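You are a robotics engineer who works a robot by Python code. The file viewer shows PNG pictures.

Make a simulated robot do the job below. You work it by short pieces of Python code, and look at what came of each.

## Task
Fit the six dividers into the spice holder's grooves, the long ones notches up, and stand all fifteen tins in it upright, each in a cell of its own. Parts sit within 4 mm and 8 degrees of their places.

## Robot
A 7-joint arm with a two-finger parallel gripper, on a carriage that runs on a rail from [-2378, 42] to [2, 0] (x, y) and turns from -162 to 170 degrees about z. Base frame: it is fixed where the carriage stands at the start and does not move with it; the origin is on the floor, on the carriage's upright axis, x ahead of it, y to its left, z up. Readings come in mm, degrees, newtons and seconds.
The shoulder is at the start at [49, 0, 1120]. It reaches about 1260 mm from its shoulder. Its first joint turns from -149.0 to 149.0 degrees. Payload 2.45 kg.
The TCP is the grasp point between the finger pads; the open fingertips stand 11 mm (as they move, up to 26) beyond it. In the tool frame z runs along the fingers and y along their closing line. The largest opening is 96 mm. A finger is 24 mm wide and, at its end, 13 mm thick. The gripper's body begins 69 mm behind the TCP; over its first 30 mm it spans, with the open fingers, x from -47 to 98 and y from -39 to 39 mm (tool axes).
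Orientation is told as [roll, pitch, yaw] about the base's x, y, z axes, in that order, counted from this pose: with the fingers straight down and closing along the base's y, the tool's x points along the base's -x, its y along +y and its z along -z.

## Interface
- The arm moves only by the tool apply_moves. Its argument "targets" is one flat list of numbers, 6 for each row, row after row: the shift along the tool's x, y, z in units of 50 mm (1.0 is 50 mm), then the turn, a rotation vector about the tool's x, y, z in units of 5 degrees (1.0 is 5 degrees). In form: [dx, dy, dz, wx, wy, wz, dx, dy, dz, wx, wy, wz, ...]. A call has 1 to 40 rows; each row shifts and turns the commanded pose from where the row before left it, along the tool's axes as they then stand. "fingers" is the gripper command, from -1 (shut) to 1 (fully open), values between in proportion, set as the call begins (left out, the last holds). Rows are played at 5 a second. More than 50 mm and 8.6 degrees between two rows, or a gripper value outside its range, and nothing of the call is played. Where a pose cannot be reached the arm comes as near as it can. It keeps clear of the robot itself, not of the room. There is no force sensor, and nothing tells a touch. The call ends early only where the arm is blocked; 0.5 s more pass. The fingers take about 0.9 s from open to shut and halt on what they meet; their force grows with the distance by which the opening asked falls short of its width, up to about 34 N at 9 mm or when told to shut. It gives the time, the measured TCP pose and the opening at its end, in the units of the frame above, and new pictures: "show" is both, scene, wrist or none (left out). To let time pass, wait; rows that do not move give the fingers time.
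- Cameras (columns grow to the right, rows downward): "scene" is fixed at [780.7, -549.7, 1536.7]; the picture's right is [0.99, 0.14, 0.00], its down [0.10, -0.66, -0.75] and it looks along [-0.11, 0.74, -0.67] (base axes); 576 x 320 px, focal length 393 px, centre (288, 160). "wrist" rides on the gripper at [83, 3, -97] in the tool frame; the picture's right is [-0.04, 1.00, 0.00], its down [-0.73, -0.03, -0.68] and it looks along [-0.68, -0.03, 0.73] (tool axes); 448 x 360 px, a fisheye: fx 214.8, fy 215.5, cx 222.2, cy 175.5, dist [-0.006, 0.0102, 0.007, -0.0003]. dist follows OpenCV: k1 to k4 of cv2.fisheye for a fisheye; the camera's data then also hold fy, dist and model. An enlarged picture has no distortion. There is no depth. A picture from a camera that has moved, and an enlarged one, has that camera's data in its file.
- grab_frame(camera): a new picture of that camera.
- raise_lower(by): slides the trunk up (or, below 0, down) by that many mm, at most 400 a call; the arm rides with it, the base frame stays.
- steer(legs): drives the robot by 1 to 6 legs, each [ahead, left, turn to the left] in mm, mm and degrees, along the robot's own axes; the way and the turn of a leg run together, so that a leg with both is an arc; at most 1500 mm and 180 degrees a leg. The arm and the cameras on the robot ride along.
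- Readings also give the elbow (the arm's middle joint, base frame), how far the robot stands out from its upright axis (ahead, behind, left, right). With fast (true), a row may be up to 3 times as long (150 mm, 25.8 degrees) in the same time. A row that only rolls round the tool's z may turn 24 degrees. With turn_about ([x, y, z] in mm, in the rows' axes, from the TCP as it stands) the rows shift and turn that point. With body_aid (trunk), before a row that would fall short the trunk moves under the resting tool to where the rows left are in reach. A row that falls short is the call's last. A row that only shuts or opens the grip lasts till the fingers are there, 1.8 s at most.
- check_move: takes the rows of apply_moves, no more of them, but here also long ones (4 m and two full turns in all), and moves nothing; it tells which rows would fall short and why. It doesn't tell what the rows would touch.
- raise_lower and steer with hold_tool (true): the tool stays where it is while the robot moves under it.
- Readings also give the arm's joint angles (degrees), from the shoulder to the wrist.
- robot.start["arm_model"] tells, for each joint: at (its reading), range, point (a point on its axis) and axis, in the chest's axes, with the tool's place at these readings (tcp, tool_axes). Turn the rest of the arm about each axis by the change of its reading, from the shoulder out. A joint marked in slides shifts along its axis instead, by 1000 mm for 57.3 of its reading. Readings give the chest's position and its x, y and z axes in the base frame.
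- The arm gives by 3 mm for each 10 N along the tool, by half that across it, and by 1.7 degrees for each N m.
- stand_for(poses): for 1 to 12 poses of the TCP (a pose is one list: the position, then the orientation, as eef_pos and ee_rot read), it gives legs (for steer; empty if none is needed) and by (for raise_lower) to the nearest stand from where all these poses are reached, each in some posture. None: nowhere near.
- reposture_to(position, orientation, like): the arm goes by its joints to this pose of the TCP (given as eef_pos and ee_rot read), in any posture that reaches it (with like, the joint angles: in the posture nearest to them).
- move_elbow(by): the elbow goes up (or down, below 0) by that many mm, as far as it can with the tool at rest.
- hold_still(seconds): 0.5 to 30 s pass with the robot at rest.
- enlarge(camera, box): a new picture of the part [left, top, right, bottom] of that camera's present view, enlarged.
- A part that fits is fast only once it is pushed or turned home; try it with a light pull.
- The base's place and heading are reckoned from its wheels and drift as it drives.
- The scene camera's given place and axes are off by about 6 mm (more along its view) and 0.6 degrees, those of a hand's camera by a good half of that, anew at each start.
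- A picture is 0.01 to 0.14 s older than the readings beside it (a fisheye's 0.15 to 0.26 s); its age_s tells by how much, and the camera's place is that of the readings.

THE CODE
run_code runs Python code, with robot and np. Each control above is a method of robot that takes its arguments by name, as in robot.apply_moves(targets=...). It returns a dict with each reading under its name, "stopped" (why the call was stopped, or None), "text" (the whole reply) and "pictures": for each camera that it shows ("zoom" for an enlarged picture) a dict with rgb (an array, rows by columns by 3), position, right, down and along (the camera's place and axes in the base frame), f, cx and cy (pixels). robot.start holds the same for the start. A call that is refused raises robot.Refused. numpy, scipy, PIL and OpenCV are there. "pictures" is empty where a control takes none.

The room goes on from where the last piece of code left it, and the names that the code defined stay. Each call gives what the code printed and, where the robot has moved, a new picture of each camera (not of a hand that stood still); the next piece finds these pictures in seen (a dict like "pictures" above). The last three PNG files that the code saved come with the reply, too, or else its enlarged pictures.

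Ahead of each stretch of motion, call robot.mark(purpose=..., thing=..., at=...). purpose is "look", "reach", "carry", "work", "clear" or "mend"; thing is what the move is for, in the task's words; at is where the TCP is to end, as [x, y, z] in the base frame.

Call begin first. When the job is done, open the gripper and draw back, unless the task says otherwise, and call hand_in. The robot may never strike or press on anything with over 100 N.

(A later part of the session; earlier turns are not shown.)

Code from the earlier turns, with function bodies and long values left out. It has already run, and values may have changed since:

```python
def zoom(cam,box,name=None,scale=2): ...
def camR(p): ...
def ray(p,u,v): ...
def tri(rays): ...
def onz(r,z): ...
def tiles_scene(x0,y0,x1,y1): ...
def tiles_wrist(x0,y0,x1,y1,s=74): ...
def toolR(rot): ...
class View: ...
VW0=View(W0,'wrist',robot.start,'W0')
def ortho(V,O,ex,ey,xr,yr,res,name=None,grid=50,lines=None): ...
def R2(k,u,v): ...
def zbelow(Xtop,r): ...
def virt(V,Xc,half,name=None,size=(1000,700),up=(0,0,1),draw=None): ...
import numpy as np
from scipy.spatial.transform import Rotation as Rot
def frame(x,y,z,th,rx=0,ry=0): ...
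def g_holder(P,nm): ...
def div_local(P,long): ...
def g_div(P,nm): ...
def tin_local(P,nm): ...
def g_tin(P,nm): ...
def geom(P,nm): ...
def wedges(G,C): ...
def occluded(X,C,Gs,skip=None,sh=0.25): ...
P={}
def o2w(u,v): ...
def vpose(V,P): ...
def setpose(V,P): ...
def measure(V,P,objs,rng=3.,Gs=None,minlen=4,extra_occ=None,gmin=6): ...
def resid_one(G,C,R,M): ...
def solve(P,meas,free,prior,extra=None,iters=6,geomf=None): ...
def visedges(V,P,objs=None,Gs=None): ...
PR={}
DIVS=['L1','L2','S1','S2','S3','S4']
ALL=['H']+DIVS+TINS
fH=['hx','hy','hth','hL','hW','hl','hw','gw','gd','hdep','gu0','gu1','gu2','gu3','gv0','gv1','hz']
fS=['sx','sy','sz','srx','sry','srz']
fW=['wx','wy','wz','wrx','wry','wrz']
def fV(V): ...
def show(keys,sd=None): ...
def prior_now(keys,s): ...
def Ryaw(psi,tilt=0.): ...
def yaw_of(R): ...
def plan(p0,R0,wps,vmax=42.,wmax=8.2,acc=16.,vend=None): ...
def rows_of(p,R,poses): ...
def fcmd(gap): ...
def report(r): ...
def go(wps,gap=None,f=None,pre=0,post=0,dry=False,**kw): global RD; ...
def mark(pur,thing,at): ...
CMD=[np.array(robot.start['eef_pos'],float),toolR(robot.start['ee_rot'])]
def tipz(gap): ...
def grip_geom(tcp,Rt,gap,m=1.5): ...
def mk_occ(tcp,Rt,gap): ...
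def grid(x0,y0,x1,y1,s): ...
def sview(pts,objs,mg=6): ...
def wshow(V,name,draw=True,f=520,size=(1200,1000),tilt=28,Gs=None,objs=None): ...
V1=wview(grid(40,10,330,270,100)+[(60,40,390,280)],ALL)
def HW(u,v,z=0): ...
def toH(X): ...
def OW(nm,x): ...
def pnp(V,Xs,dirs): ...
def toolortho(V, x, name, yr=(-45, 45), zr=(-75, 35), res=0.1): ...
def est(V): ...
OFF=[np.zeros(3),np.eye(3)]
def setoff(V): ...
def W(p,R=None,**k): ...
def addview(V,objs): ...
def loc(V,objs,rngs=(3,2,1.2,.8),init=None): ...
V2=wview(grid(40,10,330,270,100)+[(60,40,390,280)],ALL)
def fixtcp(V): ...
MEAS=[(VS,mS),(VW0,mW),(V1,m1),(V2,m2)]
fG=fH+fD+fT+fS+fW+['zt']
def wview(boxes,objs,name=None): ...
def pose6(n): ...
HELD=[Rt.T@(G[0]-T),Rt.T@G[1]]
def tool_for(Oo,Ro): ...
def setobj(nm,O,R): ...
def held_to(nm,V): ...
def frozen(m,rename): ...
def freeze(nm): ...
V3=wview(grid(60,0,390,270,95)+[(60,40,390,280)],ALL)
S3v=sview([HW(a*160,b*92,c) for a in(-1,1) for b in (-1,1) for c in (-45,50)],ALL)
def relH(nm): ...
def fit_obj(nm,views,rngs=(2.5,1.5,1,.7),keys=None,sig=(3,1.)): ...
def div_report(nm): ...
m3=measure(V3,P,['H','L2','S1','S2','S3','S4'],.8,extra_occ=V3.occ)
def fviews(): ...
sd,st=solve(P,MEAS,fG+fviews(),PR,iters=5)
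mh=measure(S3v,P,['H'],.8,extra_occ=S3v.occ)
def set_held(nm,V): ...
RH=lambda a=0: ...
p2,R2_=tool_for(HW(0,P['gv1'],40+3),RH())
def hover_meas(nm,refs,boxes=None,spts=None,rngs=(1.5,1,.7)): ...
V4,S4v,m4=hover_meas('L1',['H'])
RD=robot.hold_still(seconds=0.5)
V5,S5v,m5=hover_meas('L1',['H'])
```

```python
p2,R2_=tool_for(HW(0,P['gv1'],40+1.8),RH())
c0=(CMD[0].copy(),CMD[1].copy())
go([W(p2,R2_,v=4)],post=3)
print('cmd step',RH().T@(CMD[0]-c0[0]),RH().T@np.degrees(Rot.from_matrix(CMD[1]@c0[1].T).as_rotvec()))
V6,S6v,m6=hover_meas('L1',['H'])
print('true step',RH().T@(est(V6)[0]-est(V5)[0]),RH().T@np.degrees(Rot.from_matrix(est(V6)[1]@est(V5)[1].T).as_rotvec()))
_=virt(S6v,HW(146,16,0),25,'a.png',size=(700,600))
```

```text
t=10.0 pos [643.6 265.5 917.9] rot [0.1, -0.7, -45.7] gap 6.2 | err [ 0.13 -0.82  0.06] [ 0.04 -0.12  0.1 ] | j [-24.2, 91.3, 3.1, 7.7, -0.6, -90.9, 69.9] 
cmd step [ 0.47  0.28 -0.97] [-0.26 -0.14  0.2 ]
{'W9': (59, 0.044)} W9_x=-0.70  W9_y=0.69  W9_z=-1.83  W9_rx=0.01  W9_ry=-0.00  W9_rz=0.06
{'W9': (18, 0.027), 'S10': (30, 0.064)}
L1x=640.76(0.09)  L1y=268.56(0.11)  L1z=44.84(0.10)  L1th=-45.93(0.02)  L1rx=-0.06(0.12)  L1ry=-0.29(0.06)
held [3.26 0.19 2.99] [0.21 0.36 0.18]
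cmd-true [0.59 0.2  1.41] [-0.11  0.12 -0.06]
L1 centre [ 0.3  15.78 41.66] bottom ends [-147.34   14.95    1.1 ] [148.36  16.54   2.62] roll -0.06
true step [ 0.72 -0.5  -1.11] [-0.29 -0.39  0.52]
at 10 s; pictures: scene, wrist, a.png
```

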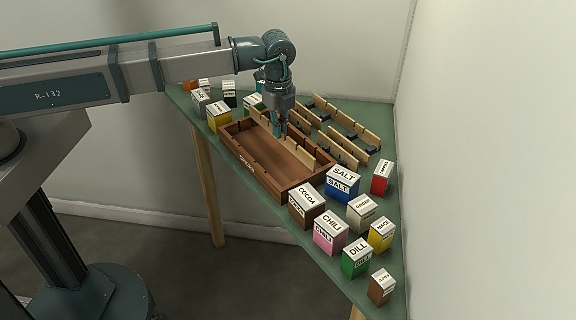

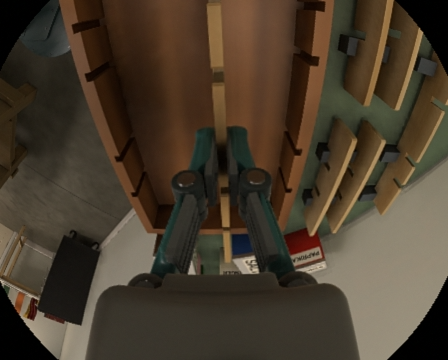

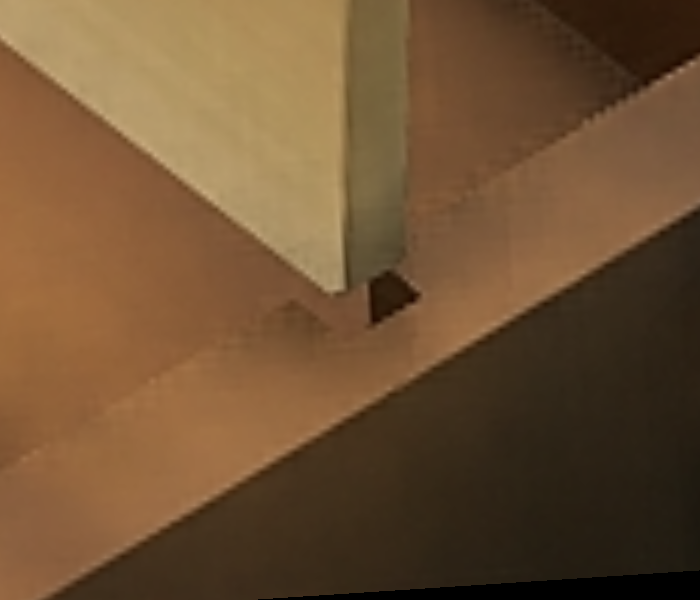

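```python
def nudge(*ds,v=3,post=3,**k):
    p=CMD[0].copy(); w=[]
    for d in ds:
        p=p+RH()@np.array(d,float); w.append(dict(p=p.copy(),v=v))
    return go(w,post=post,**k)
def step_report(Va,Vb):
    print('cmd step',RH().T@(Vb.cmd[0]-Va.cmd[0]),RH().T@np.degrees(Rot.from_matrix(Vb.cmd[1]@Va.cmd[1].T).as_rotvec()),'true step',RH().T@(est(Vb)[0]-est(Va)[0]),RH().T@np.degrees(Rot.from_matrix(est(Vb)[1]@est(Va)[1].T).as_rotvec()))
nudge((-.3,1.4,-.3),(0,0,-1.9),v=1.2)
V7,S7v,m7=hover_meas('L1',['H']); step_report(V6,V7)
_=virt(S7v,HW(146,16,0),25,'a.png',size=(700,600)); _=virt(S7v,HW(-146,16,0),25,'b.png',size=(700,600))
```

```text
t=11.3 pos [644.7 267.1 916.3] rot [0.1, -0.7, -45.7] gap 6.2 | err [ 0.43 -0.4   0.66] [ 0.04 -0.12  0.1 ] | j [-24.3, 91.1, 3.2, 7.8, -0.6, -90.7, 70.0] 
{'W11': (57, 0.041)} W11_x=-1.95  W11_y=0.80  W11_z=-1.64  W11_rx=-0.00  W11_ry=-0.05  W11_rz=0.07
{'W11': (21, 0.036), 'S12': (30, 0.069)}
L1x=641.57(0.09)  L1y=269.81(0.11)  L1z=42.41(0.10)  L1th=-45.93(0.02)  L1rx=-0.03(0.11)  L1ry=-0.28(0.06)
held [3.32 0.18 2.96] [0.18 0.38 0.18]
cmd-true [0.55 0.18 1.67] [-0.1   0.12 -0.05]
L1 centre [-0.04 17.22 39.23] bottom ends [-147.69   16.43   -1.3 ] [148.01  17.98   0.16] roll -0.03
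cmd step [-0.3  1.4 -2.2] [0. 0. 0.] true step [-0.28  1.45 -2.46] [-0.01 -0.01 -0.01]
at 11 s; pictures: scene, wrist, a.png, b.png
```

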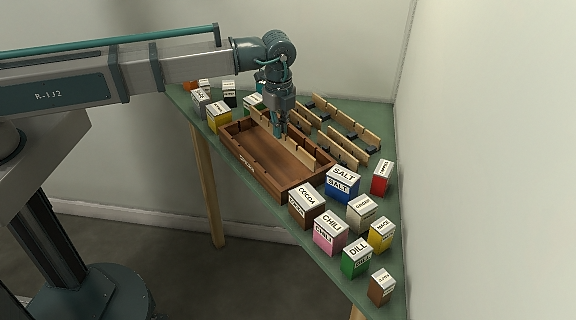

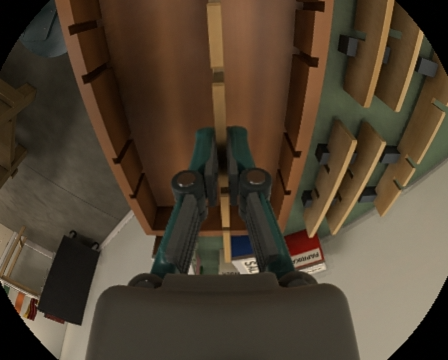

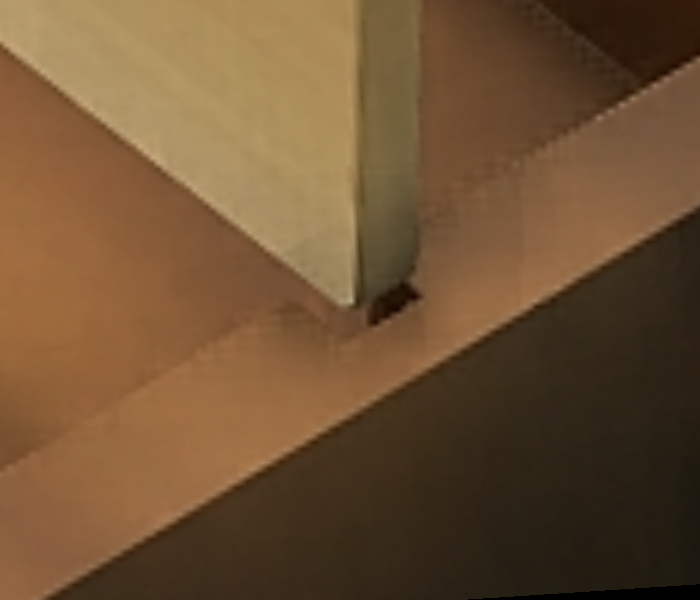

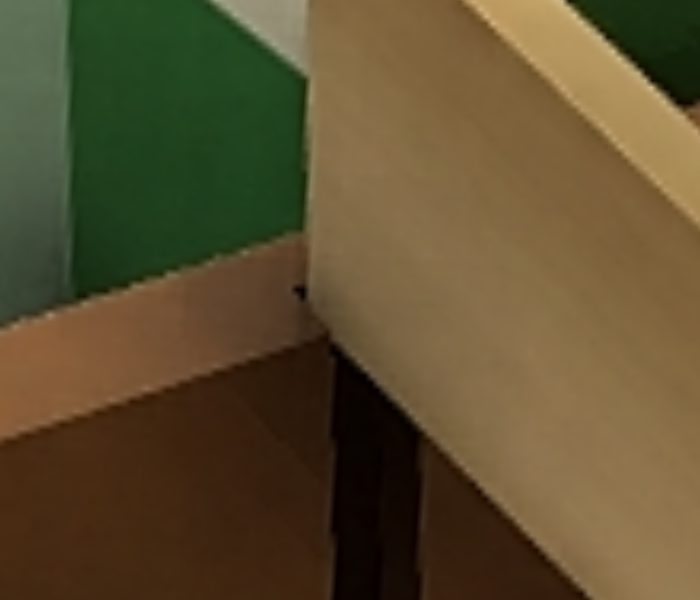

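```python
nudge((0,-1.05,0),(0,0,-5),v=2,post=2)
V8,S8v,m8=hover_meas('L1',['H']); step_report(V7,V8)
_=virt(S8v,HW(146,16,0),25,'a.png',size=(700,600))
```

```text
t=12.6 pos [643.9 267.2 910.4] rot [0.1, -0.6, -45.9] gap 6.2 | err [ 0.38  0.42 -0.24] [ 0.11 -0.05 -0.1 ] | j [-24.4, 90.6, 3.2, 7.8, -0.7, -90.3, 70.3] 
{'W13': (53, 0.039)} W13_x=-1.11  W13_y=-0.15  W13_z=-1.59  W13_rx=0.05  W13_ry=-0.07  W13_rz=0.00
{'W13': (25, 0.036), 'S14': (29, 0.063)}
L1x=641.27(0.10)  L1y=270.13(0.11)  L1z=37.24(0.10)  L1th=-46.19(0.02)  L1rx=-0.03(0.11)  L1ry=-0.35(0.06)
held [3.66 0.16 3.68] [0.1  0.36 0.24]
cmd-true [-0.15 -0.64  1.12] [-0.01  0.1   0.15]
L1 centre [-0.48 17.22 34.06] bottom ends [-148.08   17.1    -6.66] [147.62  17.3   -4.84] roll -0.03
cmd step [-0.   -1.05 -5.  ] [0. 0. 0.] true step [-0.11  0.02 -4.45] [-0.08 -0.05 -0.2 ]
at 13 s; pictures: scene, wrist, a.png
```

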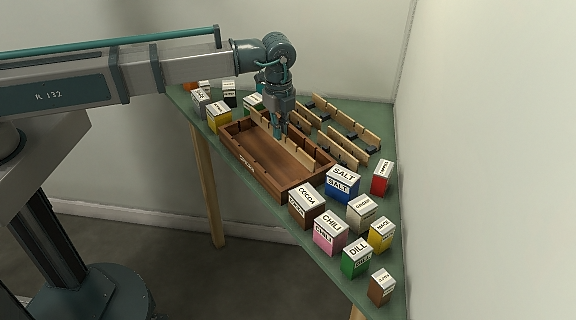

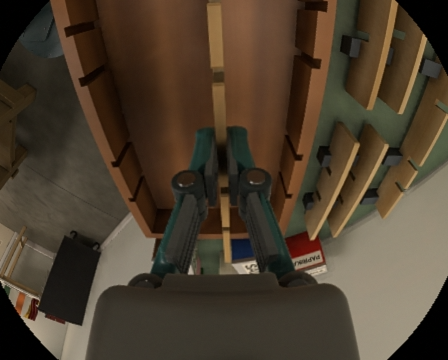

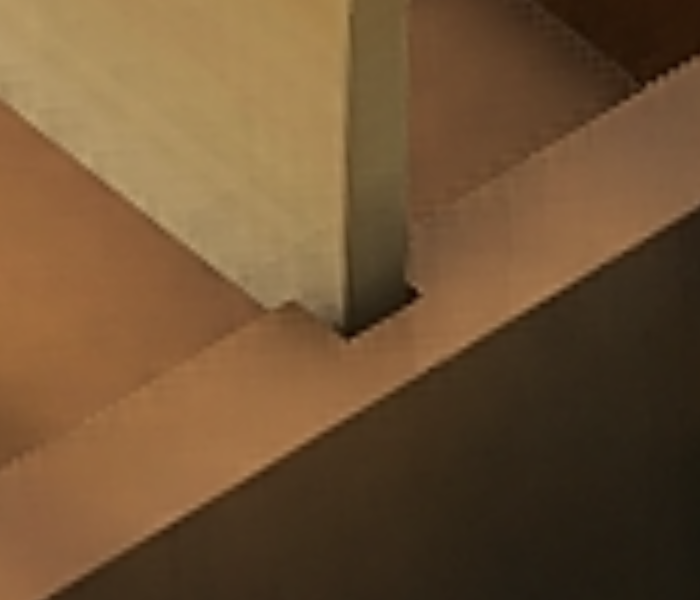

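```python
mark('work','first long divider',est(V8)[0]-[0,0,34])
nudge((0.3,-.3,-30),(0,0,-5),v=12,post=3)
V9,S9v,m9=hover_meas('L1',['H']); step_report(V8,V9)
mh=measure(S9v,P,['H'],.8,extra_occ=S9v.occ); print(np.percentile(mh['H'][:,6],[10,50,90]))
_=virt(S9v,HW(0,16,0),130,'a.png',size=(1200,900))
```

```text
t=14.1 pos [643.7 265.3 875.1] rot [0.2, -0.4, -45.9] gap 6.2 | err [ 0.19 -1.05 -0.54] [ 0.33  0.02 -0.09] | j [-24.2, 87.6, 3.2, 7.7, -0.4, -87.3, 70.1] 
{'W15': (43, 0.027)} W15_x=-0.06  W15_y=0.43  W15_z=-2.00  W15_rx=0.10  W15_ry=0.01  W15_rz=0.06
{'W15': (18, 0.019), 'S16': (26, 0.033)}
L1x=641.22(0.11)  L1y=269.78(0.13)  L1z=3.05(0.11)  L1th=-46.18(0.02)  L1rx=0.12(0.12)  L1ry=0.02(0.07)
held [3.13 0.16 2.98] [0.06 0.43 0.31]
cmd-true [ 0.25 -1.08  1.04] [-0.3  -0.03  0.06]
L1 centre [-0.26 16.95 -0.13] bottom ends [-148.13   16.89  -39.88] [147.58  17.18 -39.99] roll 0.12
cmd step [  0.3  -0.3 -35. ] [0. 0. 0.] true step [ -0.29  -0.28 -34.92] [0.11 0.3  0.09]
[-0.09  0.    0.09]
at 14 s; pictures: scene, wrist, a.png
```

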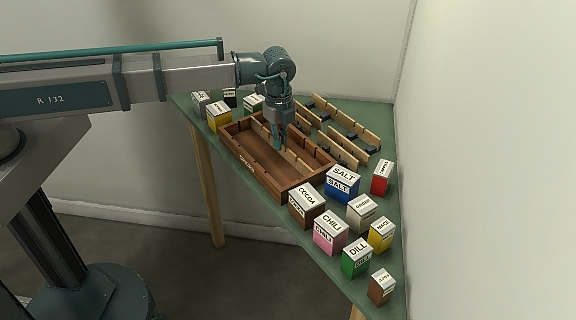

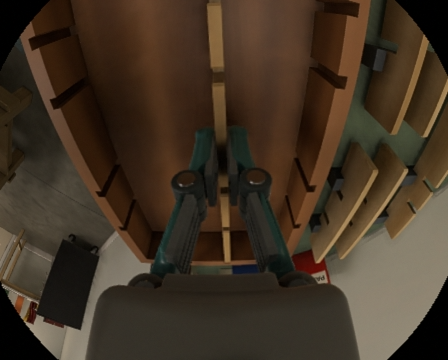

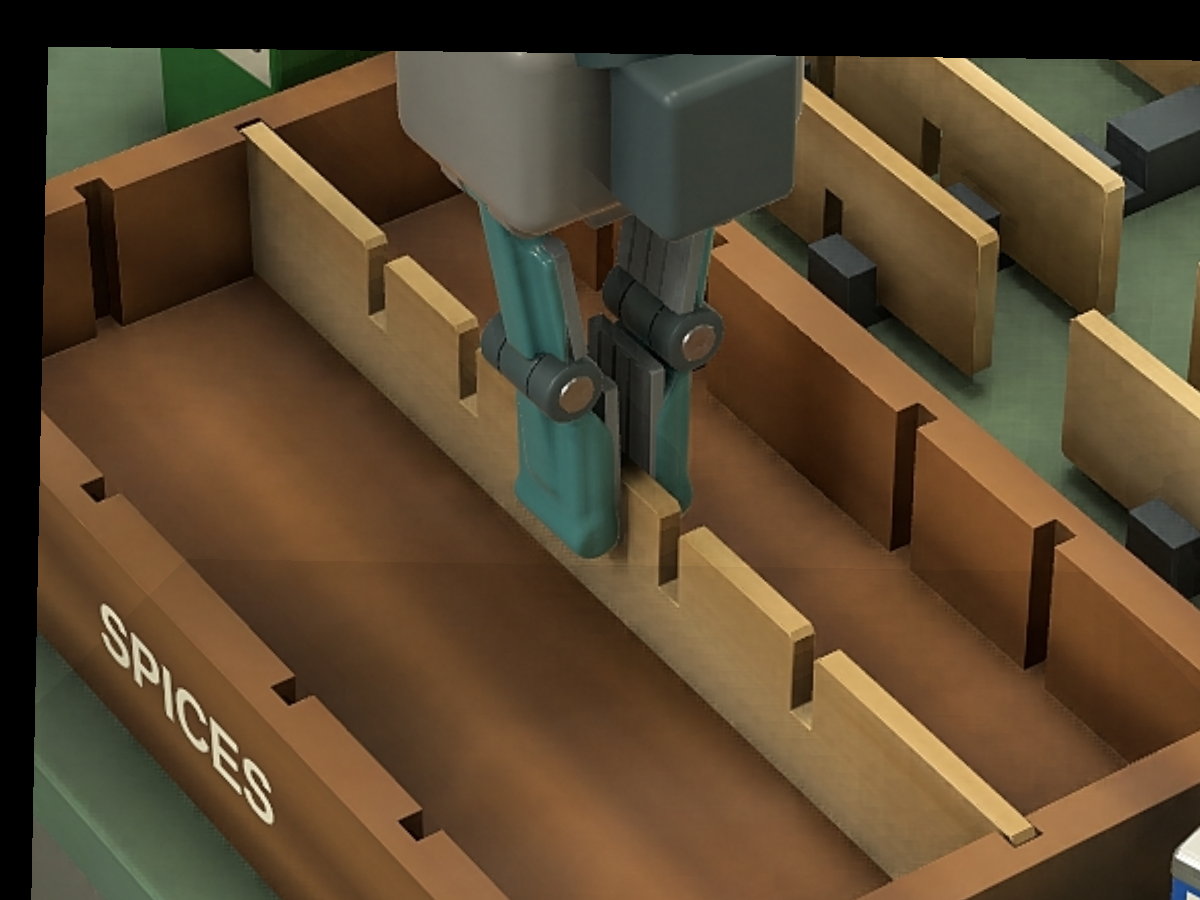

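```python
for V in (V1,V3):
    for k in 'xyz': PR[V.name+'_'+k]=(0,5.); PR[V.name+'_r'+k]=(0,.5)
MEAS+= [(V7,m7),(V9,m9)]
def refit(keep=()):
    rel={n:relH(n) for n in keep}
    sd,st=solve(P,MEAS,fG+fviews(),PR,iters=5)
    for n,(o,R) in rel.items(): setobj(n,HW(*o),RH()@R)
    return sd,st
PLACED=['L1']
sd,st=refit(PLACED); print(st); show(fH+fW+['zt','dz'],sd); show(fV(V9)); setoff(V9)
T=est(V9)[0]
mark('clear','first long divider',T+[0,0,45])
go([],gap=24,post=1)
pre=OW('L2',[0,0,3+38]); Rg=Ryaw(P['L2th']-180)
mark('reach','second long divider',pre)
go([W([T[0],T[1],pre[2]+8],blend=16,v=30),W(pre+[0,0,8],Rg,blend=16),W(pre,Rg,v=15)],post=3)
V10=wview(grid(60,0,390,270,100),ALL)
m10=loc(V10,['H','L1','L2','S1','S2','S3','S4'],init=list(pre-V10.tcp)+[0,0,0]); setoff(V10)
fit_obj('L2',[V10],keys=['L2x','L2y','L2th'],rngs=(1.5,.8),sig=(.5,.2)); fit_obj('L1',[V10],rngs=(1,.7),sig=(.3,.1)); div_report('L1')
_=wshow(V10,'a.png')
```

```text
{'S0': (484, 0.059), 'W0': (264, 0.079), 'W1': (173, 0.046), 'W2': (91, 0.04), 'W3': (161, 0.043), 'W11': (57, 0.036), 'W15': (43, 0.024)}
hx=629.75(0.78)  hy=257.35(0.66)  hth=-46.09(0.12)  hL=309.70(0.45)  hW=177.80(0.26)  hl=285.75(0.41)  hw=153.93(0.22)  gw=7.15(0.04)  gd=6.04(0.04)  hdep=40.10(0.07)  gu0=-87.52(0.14)  gu1=-49.25(0.09)  gu2=29.12(0.08)  gu3=77.38(0.13)  gv0=-26.62(0.07)  gv1=16.55(0.05)  hz=873.28(1.80)  wx=-1.57(0.95)  wy=1.34(0.10)  wz=0.36(1.79)  wrx=-0.07(0.06)  wry=-0.22(0.10)  wrz=0.23(0.10)  zt=824.21(1.82)  dz=870.10(1.81)
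W15_x=-0.05  W15_y=0.15  W15_z=-0.63  W15_rx=0.05  W15_ry=0.01  W15_rz=0.04
cmd-true [ 0.24 -0.79 -0.33] [-0.26 -0.04  0.08]
t=14.9 pos [643.2 266.8 876. ] rot [0.0, -0.6, -45.8] gap 24.0 | err [-0.31  0.45  0.36] [0.04 0.03 0.  ] | j [-24.3, 87.5, 3.2, 7.8, -0.6, -87.4, 70.3] 
t=17.6 pos [809.7 429.1 910.9] rot [0.0, -0.2, -45.9] gap 24.0 | err [1.49 0.93 0.13] [ 0.11 -0.1   0.14] | j [-29.4, 90.5, 9.7, 13.9, -0.2, -90.4, 75.3] 
{'W17': (116, 0.053)} W17_x=-0.04  W17_y=0.10  W17_z=-1.23  W17_rx=-0.04  W17_ry=0.01  W17_rz=-0.01
cmd-true [-1.46 -0.73  0.92] [-0.07  0.08 -0.11]
{'W17': (32, 0.14)}
L2x=807.89(0.31)  L2y=429.06(0.33)  L2th=133.86(0.02)
{'W17': (4, 0.069)}
L1x=641.79(0.28)  L1y=269.30(0.28)  L1z=3.09(0.22)  L1th=-46.03(0.10)  L1rx=0.13(0.10)  L1ry=0.02(0.09)
L1 centre [-0.26 16.97 -0.09] bottom ends [-147.88   16.9   -39.81] [147.33  17.22 -39.89] roll 0.13
at 18 s; pictures: scene, wrist, a.png
```

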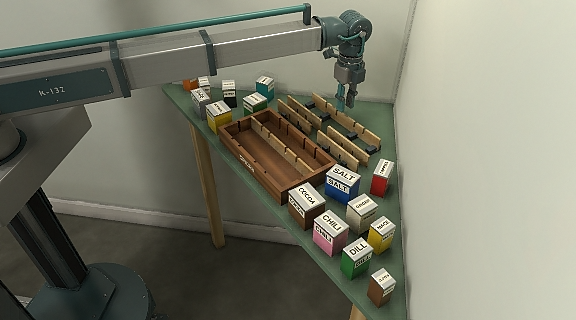

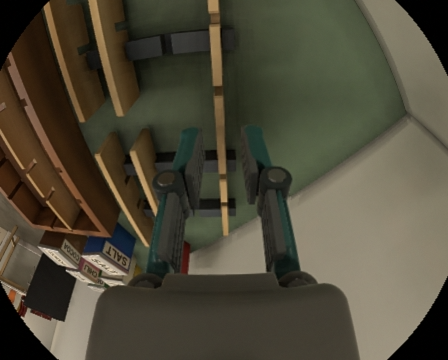

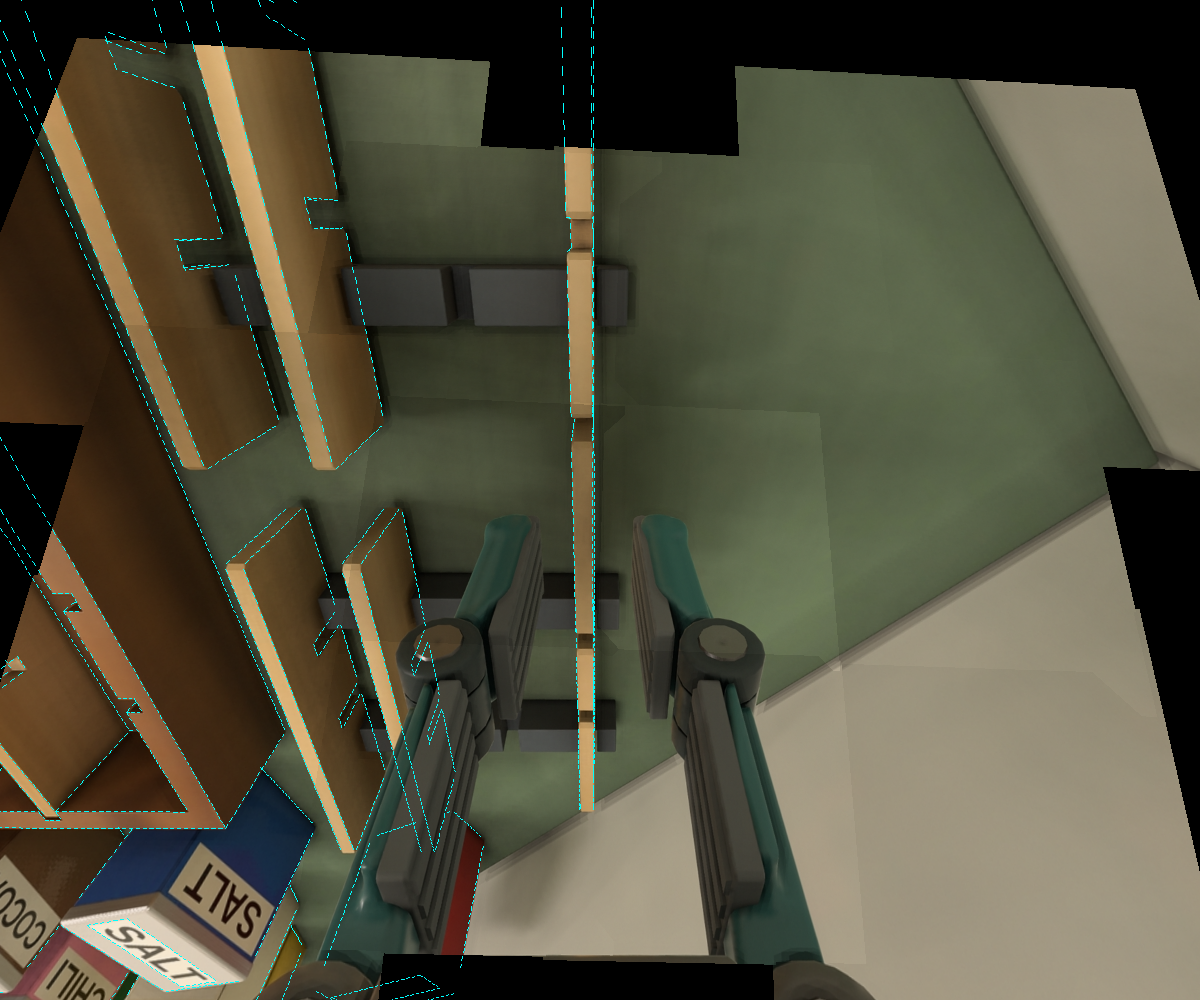

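```python
def grasp_div(nm,Vpre,psi,sl=0.,thing='divider',refs=None):
    g=OW(nm,[sl,0,3]); Rg=Ryaw(psi)
    mark('reach',thing,g)
    go([W(g+[0,0,25],Rg,blend=8),W(g,Rg,v=20)])
    go([],f=-1,post=1)
    V=wview(grid(80,0,370,270,100),ALL)
    m=loc(V,refs,init=list(g-V.tcp)+[0,0,0]); setoff(V)
    T,Rt=est(V); G=geom(P,nm); o=Rt.T@(G[0]-T); R=Rt.T@G[1]
    print('before closing',o,np.degrees(Rot.from_matrix(R@np.round(R).T).as_rotvec()))
    rv=np.degrees(Rot.from_matrix(R@np.round(R).T).as_rotvec())
    HELD[0]=np.array([o[0],0.18,o[2]]); HELD[1]=Rot.from_rotvec(np.radians([0.17,rv[1],0.2])).as_matrix()@np.round(R)
    return V,m
MEAS.append((V10,{k:v for k,v in m10.items() if k!='L1'}))
V11,m11=grasp_div('L2',V10,P['L2th']-180,thing='second long divider',refs=['H','S1','S2','S3','S4'])
print(RD['finger_gap']); assert 4<RD['finger_gap']<8
freeze('L2')
T=est(V11)[0]
Rt_=RH()@Rot.from_rotvec(np.radians([0,.5,0])).as_matrix()
hov,Rh=tool_for(HW(0,P['gv0']+3,40+7),Rt_); print(hov,yaw_of(Rh))
zc=953
w=[W([T[0],T[1],zc],blend=25,v=35),W([hov[0],hov[1],zc],Rh,blend=20,turn=1),W(hov,Rh,v=15)]
ps=go(w,dry=True)
for q,Q in ps: print(q,round(yaw_of(Q),1),q+Q[:,0]*148,q-Q[:,0]*148)
```

```text
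t=18.8 pos [808.8 427.4 872.9] rot [0.0, -0.2, -46.3] gap 24.0 | err [ 2.37 -0.93 -1.12] [-0.08 -0.22 -0.05] | j [-29.5, 88.0, 9.7, 13.9, -0.2, -87.9, 75.9] 
t=19.8 pos [808.7 427.4 872.7] rot [0.0, -0.2, -46.3] gap 5.9 | err [ 2.27 -0.93 -1.32] [-0.08 -0.22 -0.05] | j [-29.5, 88.0, 9.7, 13.9, -0.2, -87.9, 75.9] 
{'W18': (30, 0.038)} W18_x=-1.30  W18_y=0.92  W18_z=0.28  W18_rx=-0.01  W18_ry=0.10  W18_rz=0.09
cmd-true [-1.16 -0.21  1.93] [0.15 0.18 0.19]
before closing [0.18 0.58 1.99] [-0.08  0.22 -0.3 ]
5.9
[612.76 241.2  922.27] 134.11197683727468
29 rows
every row is in reach
[806.43 428.33 881.58] -46.2 [704.09 535.24 881.59] [908.78 321.42 881.56]
[806.43 428.33 904.26] -46.2 [704.09 535.24 904.28] [908.78 321.42 904.25]
[805.9  427.82 937.77] -46.2 [703.56 534.73 937.79] [908.25 320.91 937.76]
[798.99 421.18 951.74] -41.5 [688.13 519.22 951.78] [909.85 323.13 951.69]
[792.44 414.87 954.58] -33.5 [669.05 496.6  954.65] [915.83 333.15 954.51]
[784.09 406.85 954.93] -25.5 [650.55 470.67 955.  ] [917.62 343.03 954.86]
[775.48 398.58 954.93] -17.6 [634.39 443.26 954.98] [916.58 353.89 954.88]
[766.88 390.3  954.93] -9.6 [620.95 414.99 954.93] [912.81 365.62 954.93]
[758.28 382.03 954.93] -1.6 [610.34 386.24 954.86] [906.22 377.82 955.  ]
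[749.68 373.76 954.93] 6.3 [602.58 357.41 954.77] [896.77 390.11 955.1 ]
[741.07 365.49 954.93] 14.3 [597.67 328.9  954.65] [884.48 402.08 955.21]
[732.47 357.22 954.93] 22.3 [595.53 301.09 954.52] [869.41 413.34 955.34]
[723.87 348.94 954.93] 30.3 [596.03 274.37 954.37] [851.7  423.52 955.49]
[715.26 340.67 954.93] 38.2 [599.01 249.09 954.21] [831.52 432.26 955.65]
[706.66 332.4  954.93] 46.2 [604.23 225.58 954.04] [809.09 439.22 955.82]
[698.06 324.13 954.93] 54.2 [611.43 204.13 953.86] [784.69 444.12 956.  ]
[689.46 315.86 954.93] 62.1 [620.31 185.01 953.68] [758.6  446.7  956.18]
[680.85 307.59 954.93] 70.1 [630.52 168.41 953.5 ] [731.18 446.76 956.36]
[672.25 299.31 954.93] 78.1 [641.71 154.51 953.32] [702.79 444.12 956.54]
[663.65 291.04 954.93] 86.1 [653.48 143.4  953.16] [673.81 438.68 956.7 ]
[655.04 282.77 954.93] 94.0 [665.45 135.15 953.  ] [644.63 430.39 956.86]
[646.44 274.5  954.93] 102.0 [677.22 129.75 952.85] [615.66 419.25 957.01]
[637.84 266.23 954.93] 110.0 [688.4  127.15 952.73] [587.28 405.3  957.13]
[629.23 257.95 954.93] 118.0 [698.6  127.24 952.62] [559.87 388.67 957.24]
[620.76 249.8  954.8 ] 125.9 [707.52 129.92 952.4 ] [534.   369.68 957.2 ]
[615.74 244.98 952.61] 132.0 [714.77 135.02 950.16] [516.71 354.94 955.06]
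[612.28 241.65 946.24] 134.3 [715.62 135.74 943.77] [508.93 347.56 948.7 ]
[611.6  241.   931.75] 134.3 [714.94 135.08 929.28] [508.25 346.91 934.22]
[611.6 241.  924.2] 134.3 [714.94 135.08 921.73] [508.25 346.91 926.66]
at 20 s; pictures: scene, wrist, 208_zoom.png, 209_zoom.png, 210_zoom.png
```

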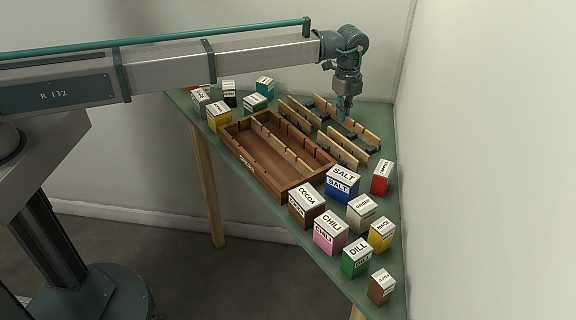

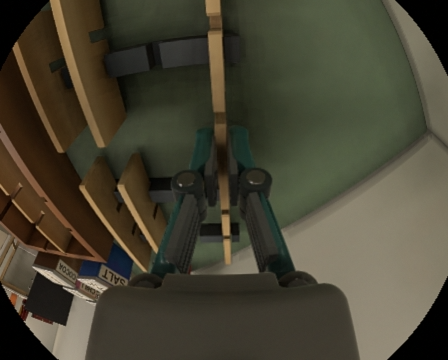

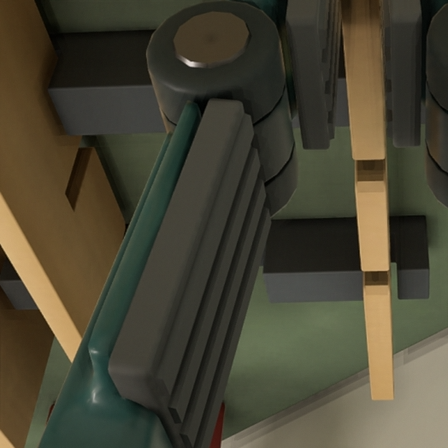

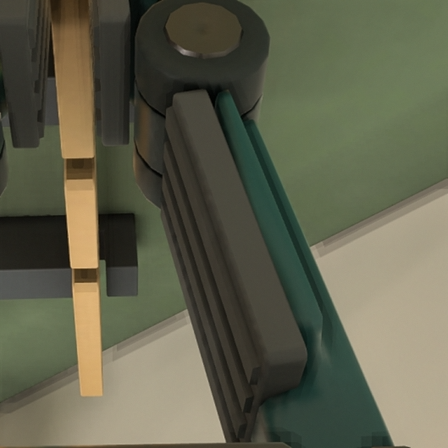

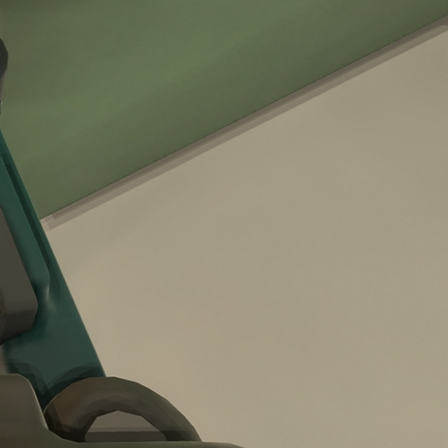

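```python
mark('carry','second long divider',hov)
go(w,post=3)
def hover_meas(nm,refs,boxes=None,rngs=(2.5,1.5,1,.7),lr=(4,2.5,1.2,.8)):
    V=wview(boxes or grid(90,0,360,270,95),ALL)
    T0=V.cmd[0]-OFF[0]
    for k,a in zip(fV(V),list((T0-V.tcp)*.4)+[0,0,0]): P[k]=a
    held_to(nm,V)
    m=loc(V,refs,rngs=lr); held_to(nm,V)
    G=geom(P,nm); B=G[3].reshape(-1,3); lo,hi=B.min(0),B.max(0)
    Sv=sview([G[0]+G[1]@np.array([a,b,c]) for a in (lo[0],hi[0]) for b in (lo[1],hi[1]) for c in (lo[2]-8,hi[2])],ALL)
    fit_obj(nm,[V,Sv],rngs=rngs); set_held(nm,V); setoff(V)
    if nm in DIVS: div_report(nm)
    return V,Sv,m
V12,S12v,m12=hover_meas('L2',['H','L1'])
_=wshow(V12,'a.png'); _=virt(S12v,HW(0,-26,15),130,'b.png',size=(1200,950),draw=visedges(S12v,P,['L2','H']))
```

```text
t=26.3 pos [610.9 238.8 925.7] rot [0.3, -0.7, 134.0] gap 5.9 | err [-0.7 -2.2  1.5] [-0.26 -0.1  -0.3 ] | j [-22.8, 92.0, 2.6, 6.2, 0.6, -92.5, -111.1] 
{'W19': (54, 0.05)} W19_x=1.00  W19_y=0.04  W19_z=-1.11  W19_rx=0.08  W19_ry=0.14  W19_rz=0.08
{'W19': (15, 0.041), 'S20': (21, 0.04)}
L2x=612.29(0.15)  L2y=238.55(0.17)  L2z=51.80(0.12)  L2th=-46.08(0.03)  L2rx=-0.24(0.13)  L2ry=0.58(0.07)
held [-0.19  0.47  2.49] [0.   0.27 0.1 ]
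cmd-true [-1.19  2.27 -0.19] [0.11 0.04 0.27]
L2 centre [  1.43 -25.61  48.63] bottom ends [-146.57  -25.81   10.37] [148.62 -25.75   7.38] roll -0.24
at 26 s; pictures: scene, wrist, a.png, b.png
```

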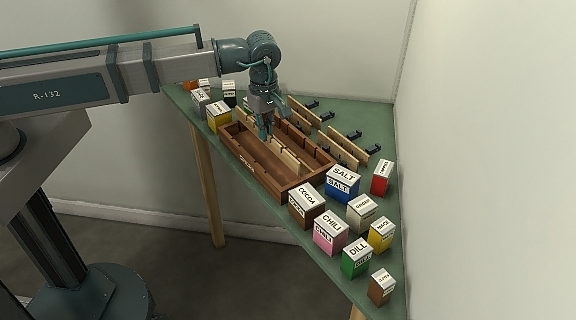

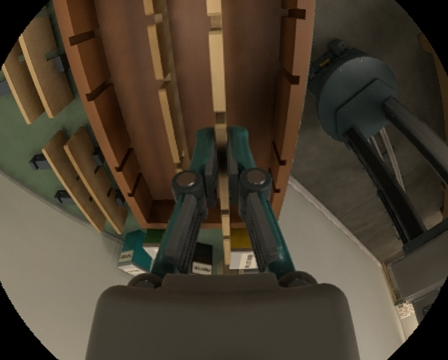

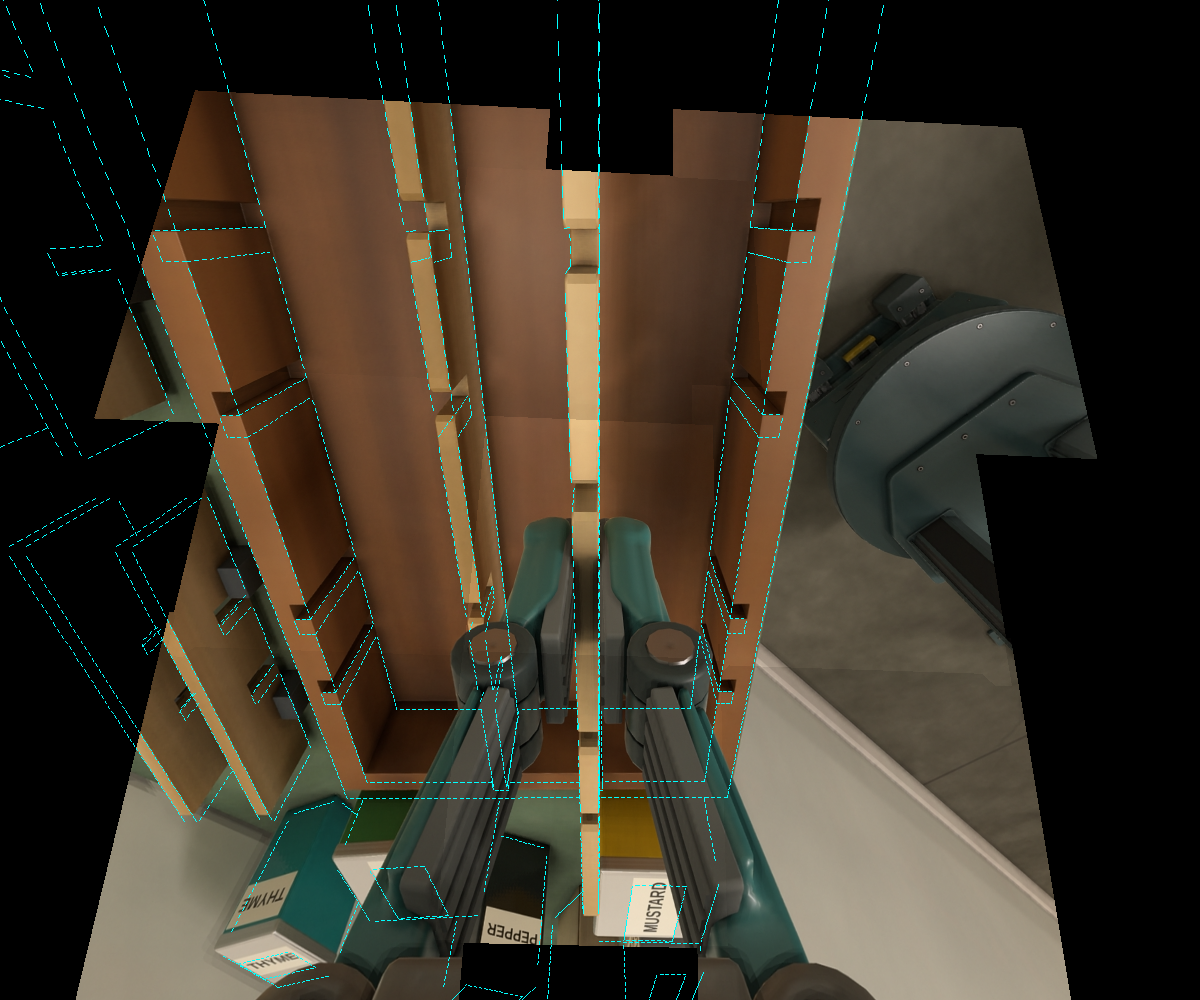

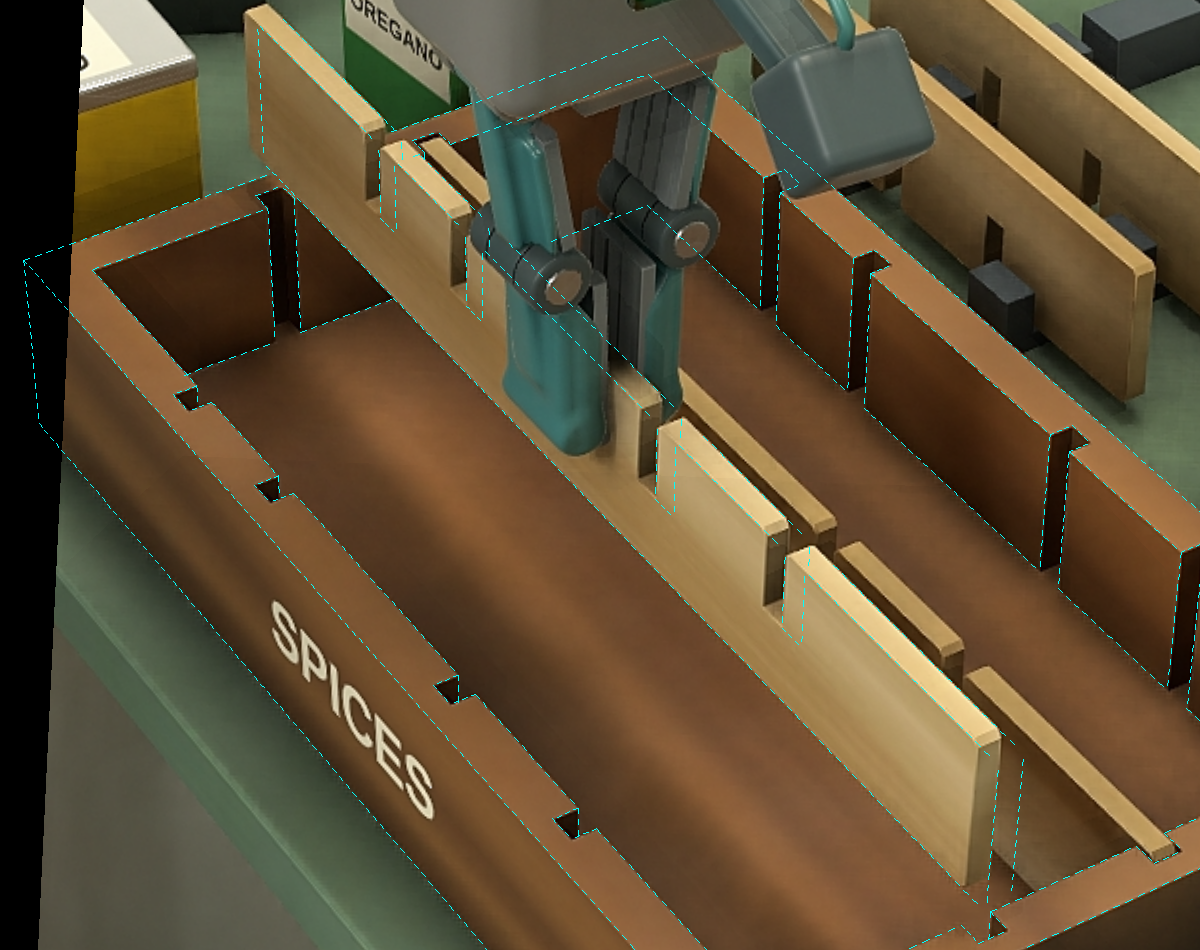

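```python
d=RH()@[-7.15,0,0]
m12=loc(V12,['H','L1'],init=[P['W19_x']+d[0],P['W19_y']+d[1],P['W19_z'],0,0,0],rngs=(1.5,1,.8))
m12=measure(V12,P,['H','S3','S4','S1','S2'],.8,extra_occ=V12.occ)
MEAS+=[(V12,m12)]
P['L2x']+=d[0];P['L2y']+=d[1]
sd,st=refit(['L1','L2']); print(st); show(fH+fW+fS+['zt','dz'],sd)
for V,m in MEAS:
    if V.kind=='wrist': show(fV(V))
fit_obj('L2',[V12,S12v],rngs=(1.5,1,.7)); set_held('L2',V12); setoff(V12); div_report('L2')
_=wshow(V12,'a.png'); _=virt(S12v,HW(0,-26,15),130,'b.png',size=(1200,950),draw=visedges(S12v,P,['L2','H']))
```

```text
{'W19': (75, 0.043)} W19_x=-4.06  W19_y=5.17  W19_z=-1.05  W19_rx=0.03  W19_ry=0.05  W19_rz=0.06
{'S0': (484, 0.057), 'W0': (264, 0.079), 'W1': (173, 0.041), 'W2': (91, 0.04), 'W3': (161, 0.046), 'W11': (57, 0.039), 'W15': (43, 0.026), 'W17': (112, 0.048), 'W19': (84, 0.039)}
hx=631.92(0.52)  hy=255.50(0.48)  hth=-45.98(0.11)  hL=309.48(0.43)  hW=177.68(0.25)  hl=285.52(0.39)  hw=153.83(0.21)  gw=7.13(0.03)  gd=6.03(0.04)  hdep=40.07(0.06)  gu0=-87.45(0.13)  gu1=-49.21(0.09)  gu2=29.10(0.07)  gu3=77.33(0.12)  gv0=-26.57(0.06)  gv1=16.53(0.05)  hz=873.75(1.80)  wx=-4.20(0.58)  wy=1.32(0.10)  wz=0.38(1.78)  wrx=-0.08(0.05)  wry=-0.16(0.08)  wrz=0.15(0.09)  sx=1.53(1.64)  sy=3.92(1.20)  sz=1.64(1.93)  srx=0.28(0.02)  sry=0.13(0.08)  srz=-0.08(0.07)  zt=824.72(1.81)  dz=870.59(1.80)
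W0_x=1.31  W0_y=-1.72  W0_z=0.97  W0_rx=-0.01  W0_ry=-0.01  W0_rz=-0.08
W1_x=-1.97  W1_y=1.35  W1_z=1.35  W1_rx=-0.04  W1_ry=0.09  W1_rz=0.06
W2_x=-0.11  W2_y=-0.01  W2_z=0.00  W2_rx=0.06  W2_ry=-0.01  W2_rz=-0.03
W3_x=-0.34  W3_y=-1.25  W3_z=3.88  W3_rx=0.02  W3_ry=-0.06  W3_rz=0.01
W11_x=-1.68  W11_y=0.48  W11_z=0.03  W11_rx=-0.01  W11_ry=-0.03  W11_rz=0.06
W15_x=0.22  W15_y=0.11  W15_z=-0.24  W15_rx=0.07  W15_ry=0.01  W15_rz=0.04
W17_x=-0.22  W17_y=0.23  W17_z=-0.82  W17_rx=-0.01  W17_ry=-0.00  W17_rz=-0.01
W19_x=-0.01  W19_y=1.45  W19_z=-0.76  W19_rx=0.04  W19_ry=0.03  W19_rz=0.04
{'W19': (16, 0.038), 'S20': (28, 0.029)}
L2x=609.63(0.10)  L2y=241.51(0.12)  L2z=52.08(0.11)  L2th=-46.01(0.03)  L2rx=-0.16(0.12)  L2ry=0.50(0.07)
held [-2.45  0.58  2.09] [ 0.03  0.23 -0.  ]
cmd-true [-0.18  0.86 -0.54] [0.16 0.16 0.31]
L2 centre [ -5.43 -25.75  48.92] bottom ends [-153.26  -25.79   10.48] [141.7  -25.93   7.89] roll -0.16
at 26 s; pictures: a.png, b.png
```

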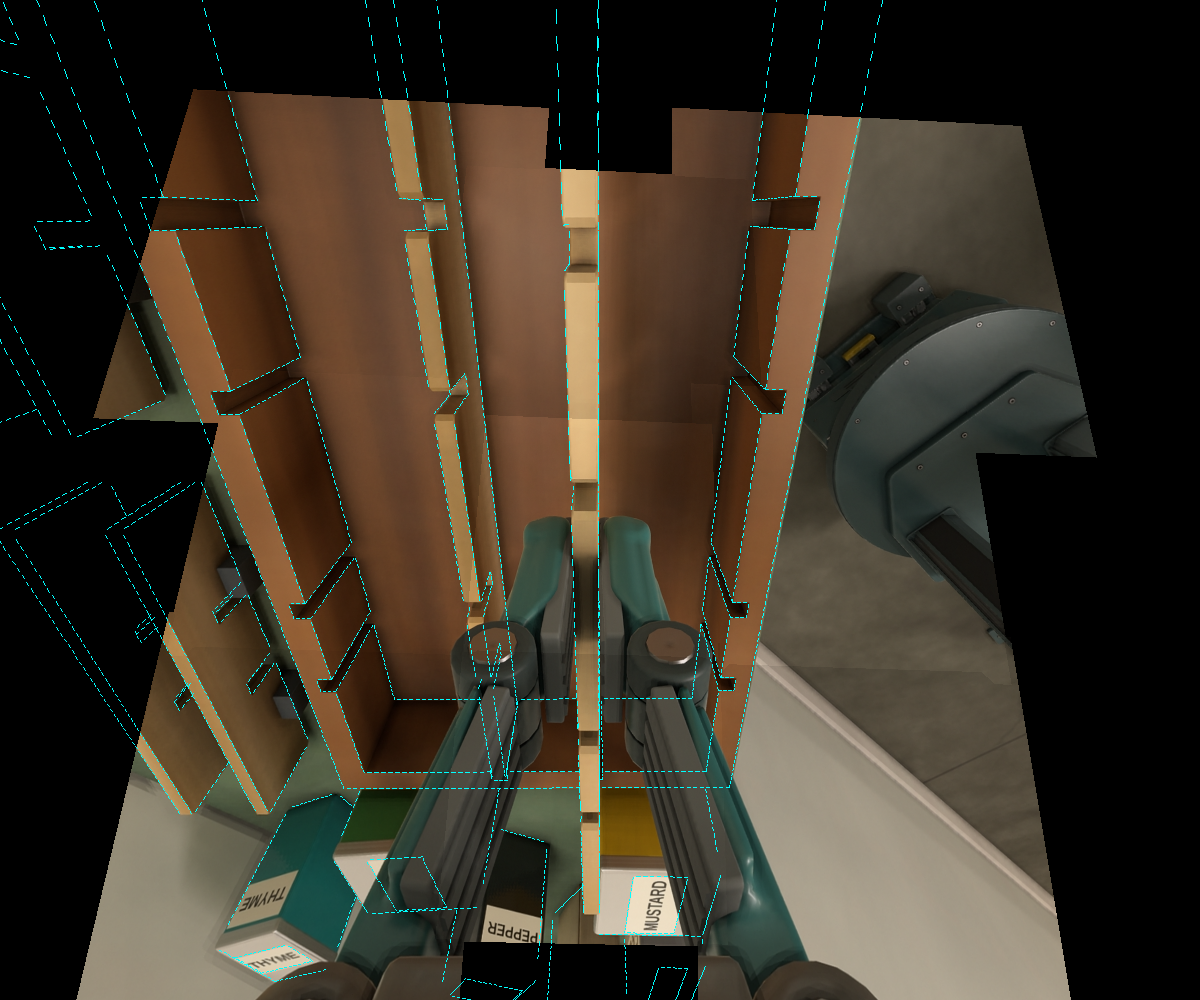

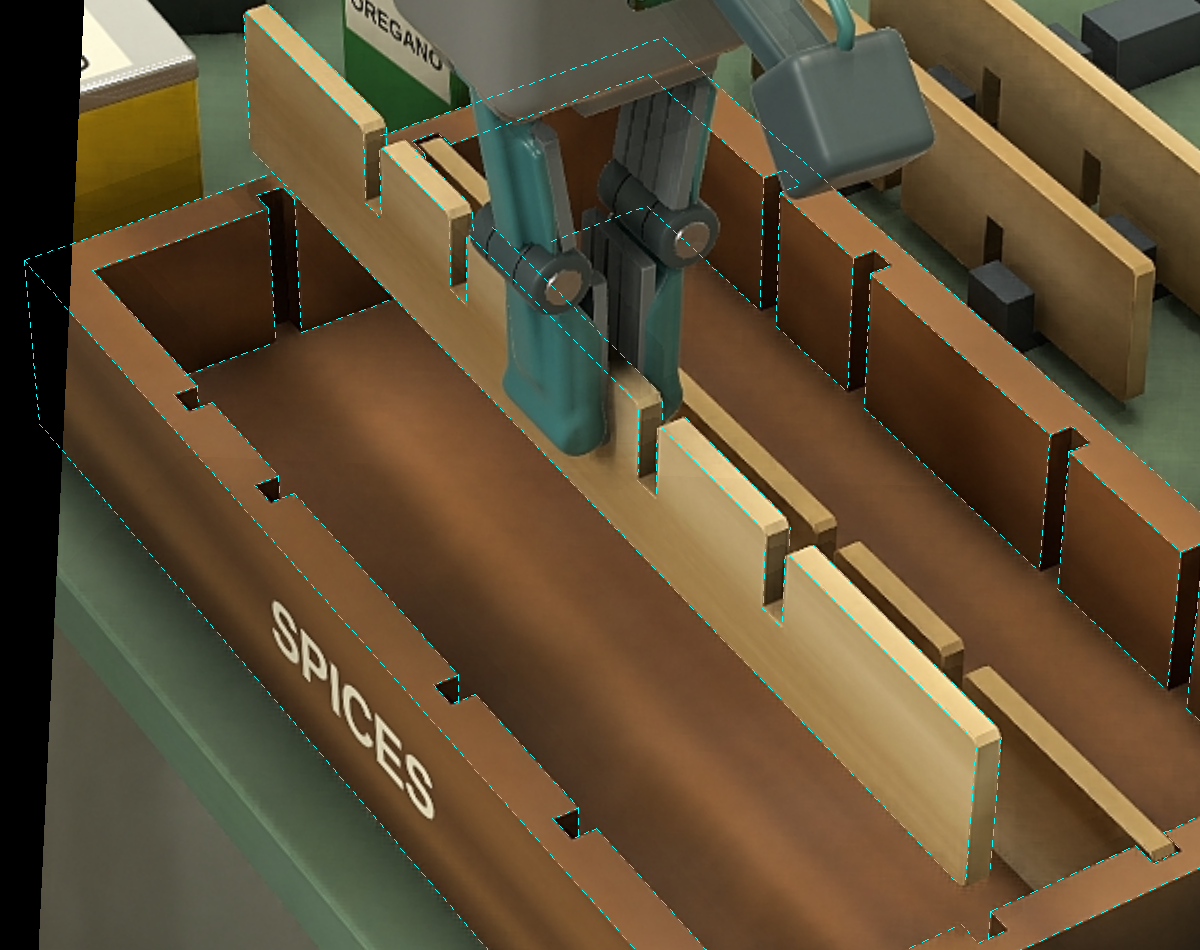

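```python
nudge((5.4,-.75,-6.2),v=4,post=3)
V13,S13v,m13=hover_meas('L2',['H','L1'],lr=(2.5,1.2,.8),rngs=(1.5,1,.7)); step_report(V12,V13)
_=virt(S13v,HW(0,-26,15),130,'b.png',size=(1200,950),draw=visedges(S13v,P,['L2','H']))
```

```text
t=27.6 pos [616.2 237.7 916.9] rot [0.3, -0.8, 134.1] gap 5.9 | err [ 1.39  1.11 -1.1 ] [-0.19 -0.03 -0.2 ] | j [-22.4, 91.3, 2.7, 6.3, 0.6, -91.8, -111.5] 
{'W21': (68, 0.041)} W21_x=1.06  W21_y=2.47  W21_z=1.05  W21_rx=-0.04  W21_ry=0.06  W21_rz=0.07
{'W21': (23, 0.033), 'S22': (28, 0.028)}
L2x=613.95(0.10)  L2y=239.17(0.12)  L2z=44.61(0.11)  L2th=-45.99(0.02)  L2rx=-0.21(0.10)  L2ry=0.53(0.07)
held [-2.56  0.6   2.26] [ 0.07  0.22 -0.02]
cmd-true [-1.38 -1.13  0.57] [0.21 0.07 0.3 ]
L2 centre [ -0.74 -24.27  41.45] bottom ends [-148.59  -24.41    3.09] [146.36 -24.43   0.34] roll -0.21
cmd step [ 5.4  -0.75 -6.2 ] [0. 0. 0.] true step [ 4.8   1.5  -7.31] [-0.1   0.02  0.01]
at 28 s; pictures: scene, wrist, b.png
```

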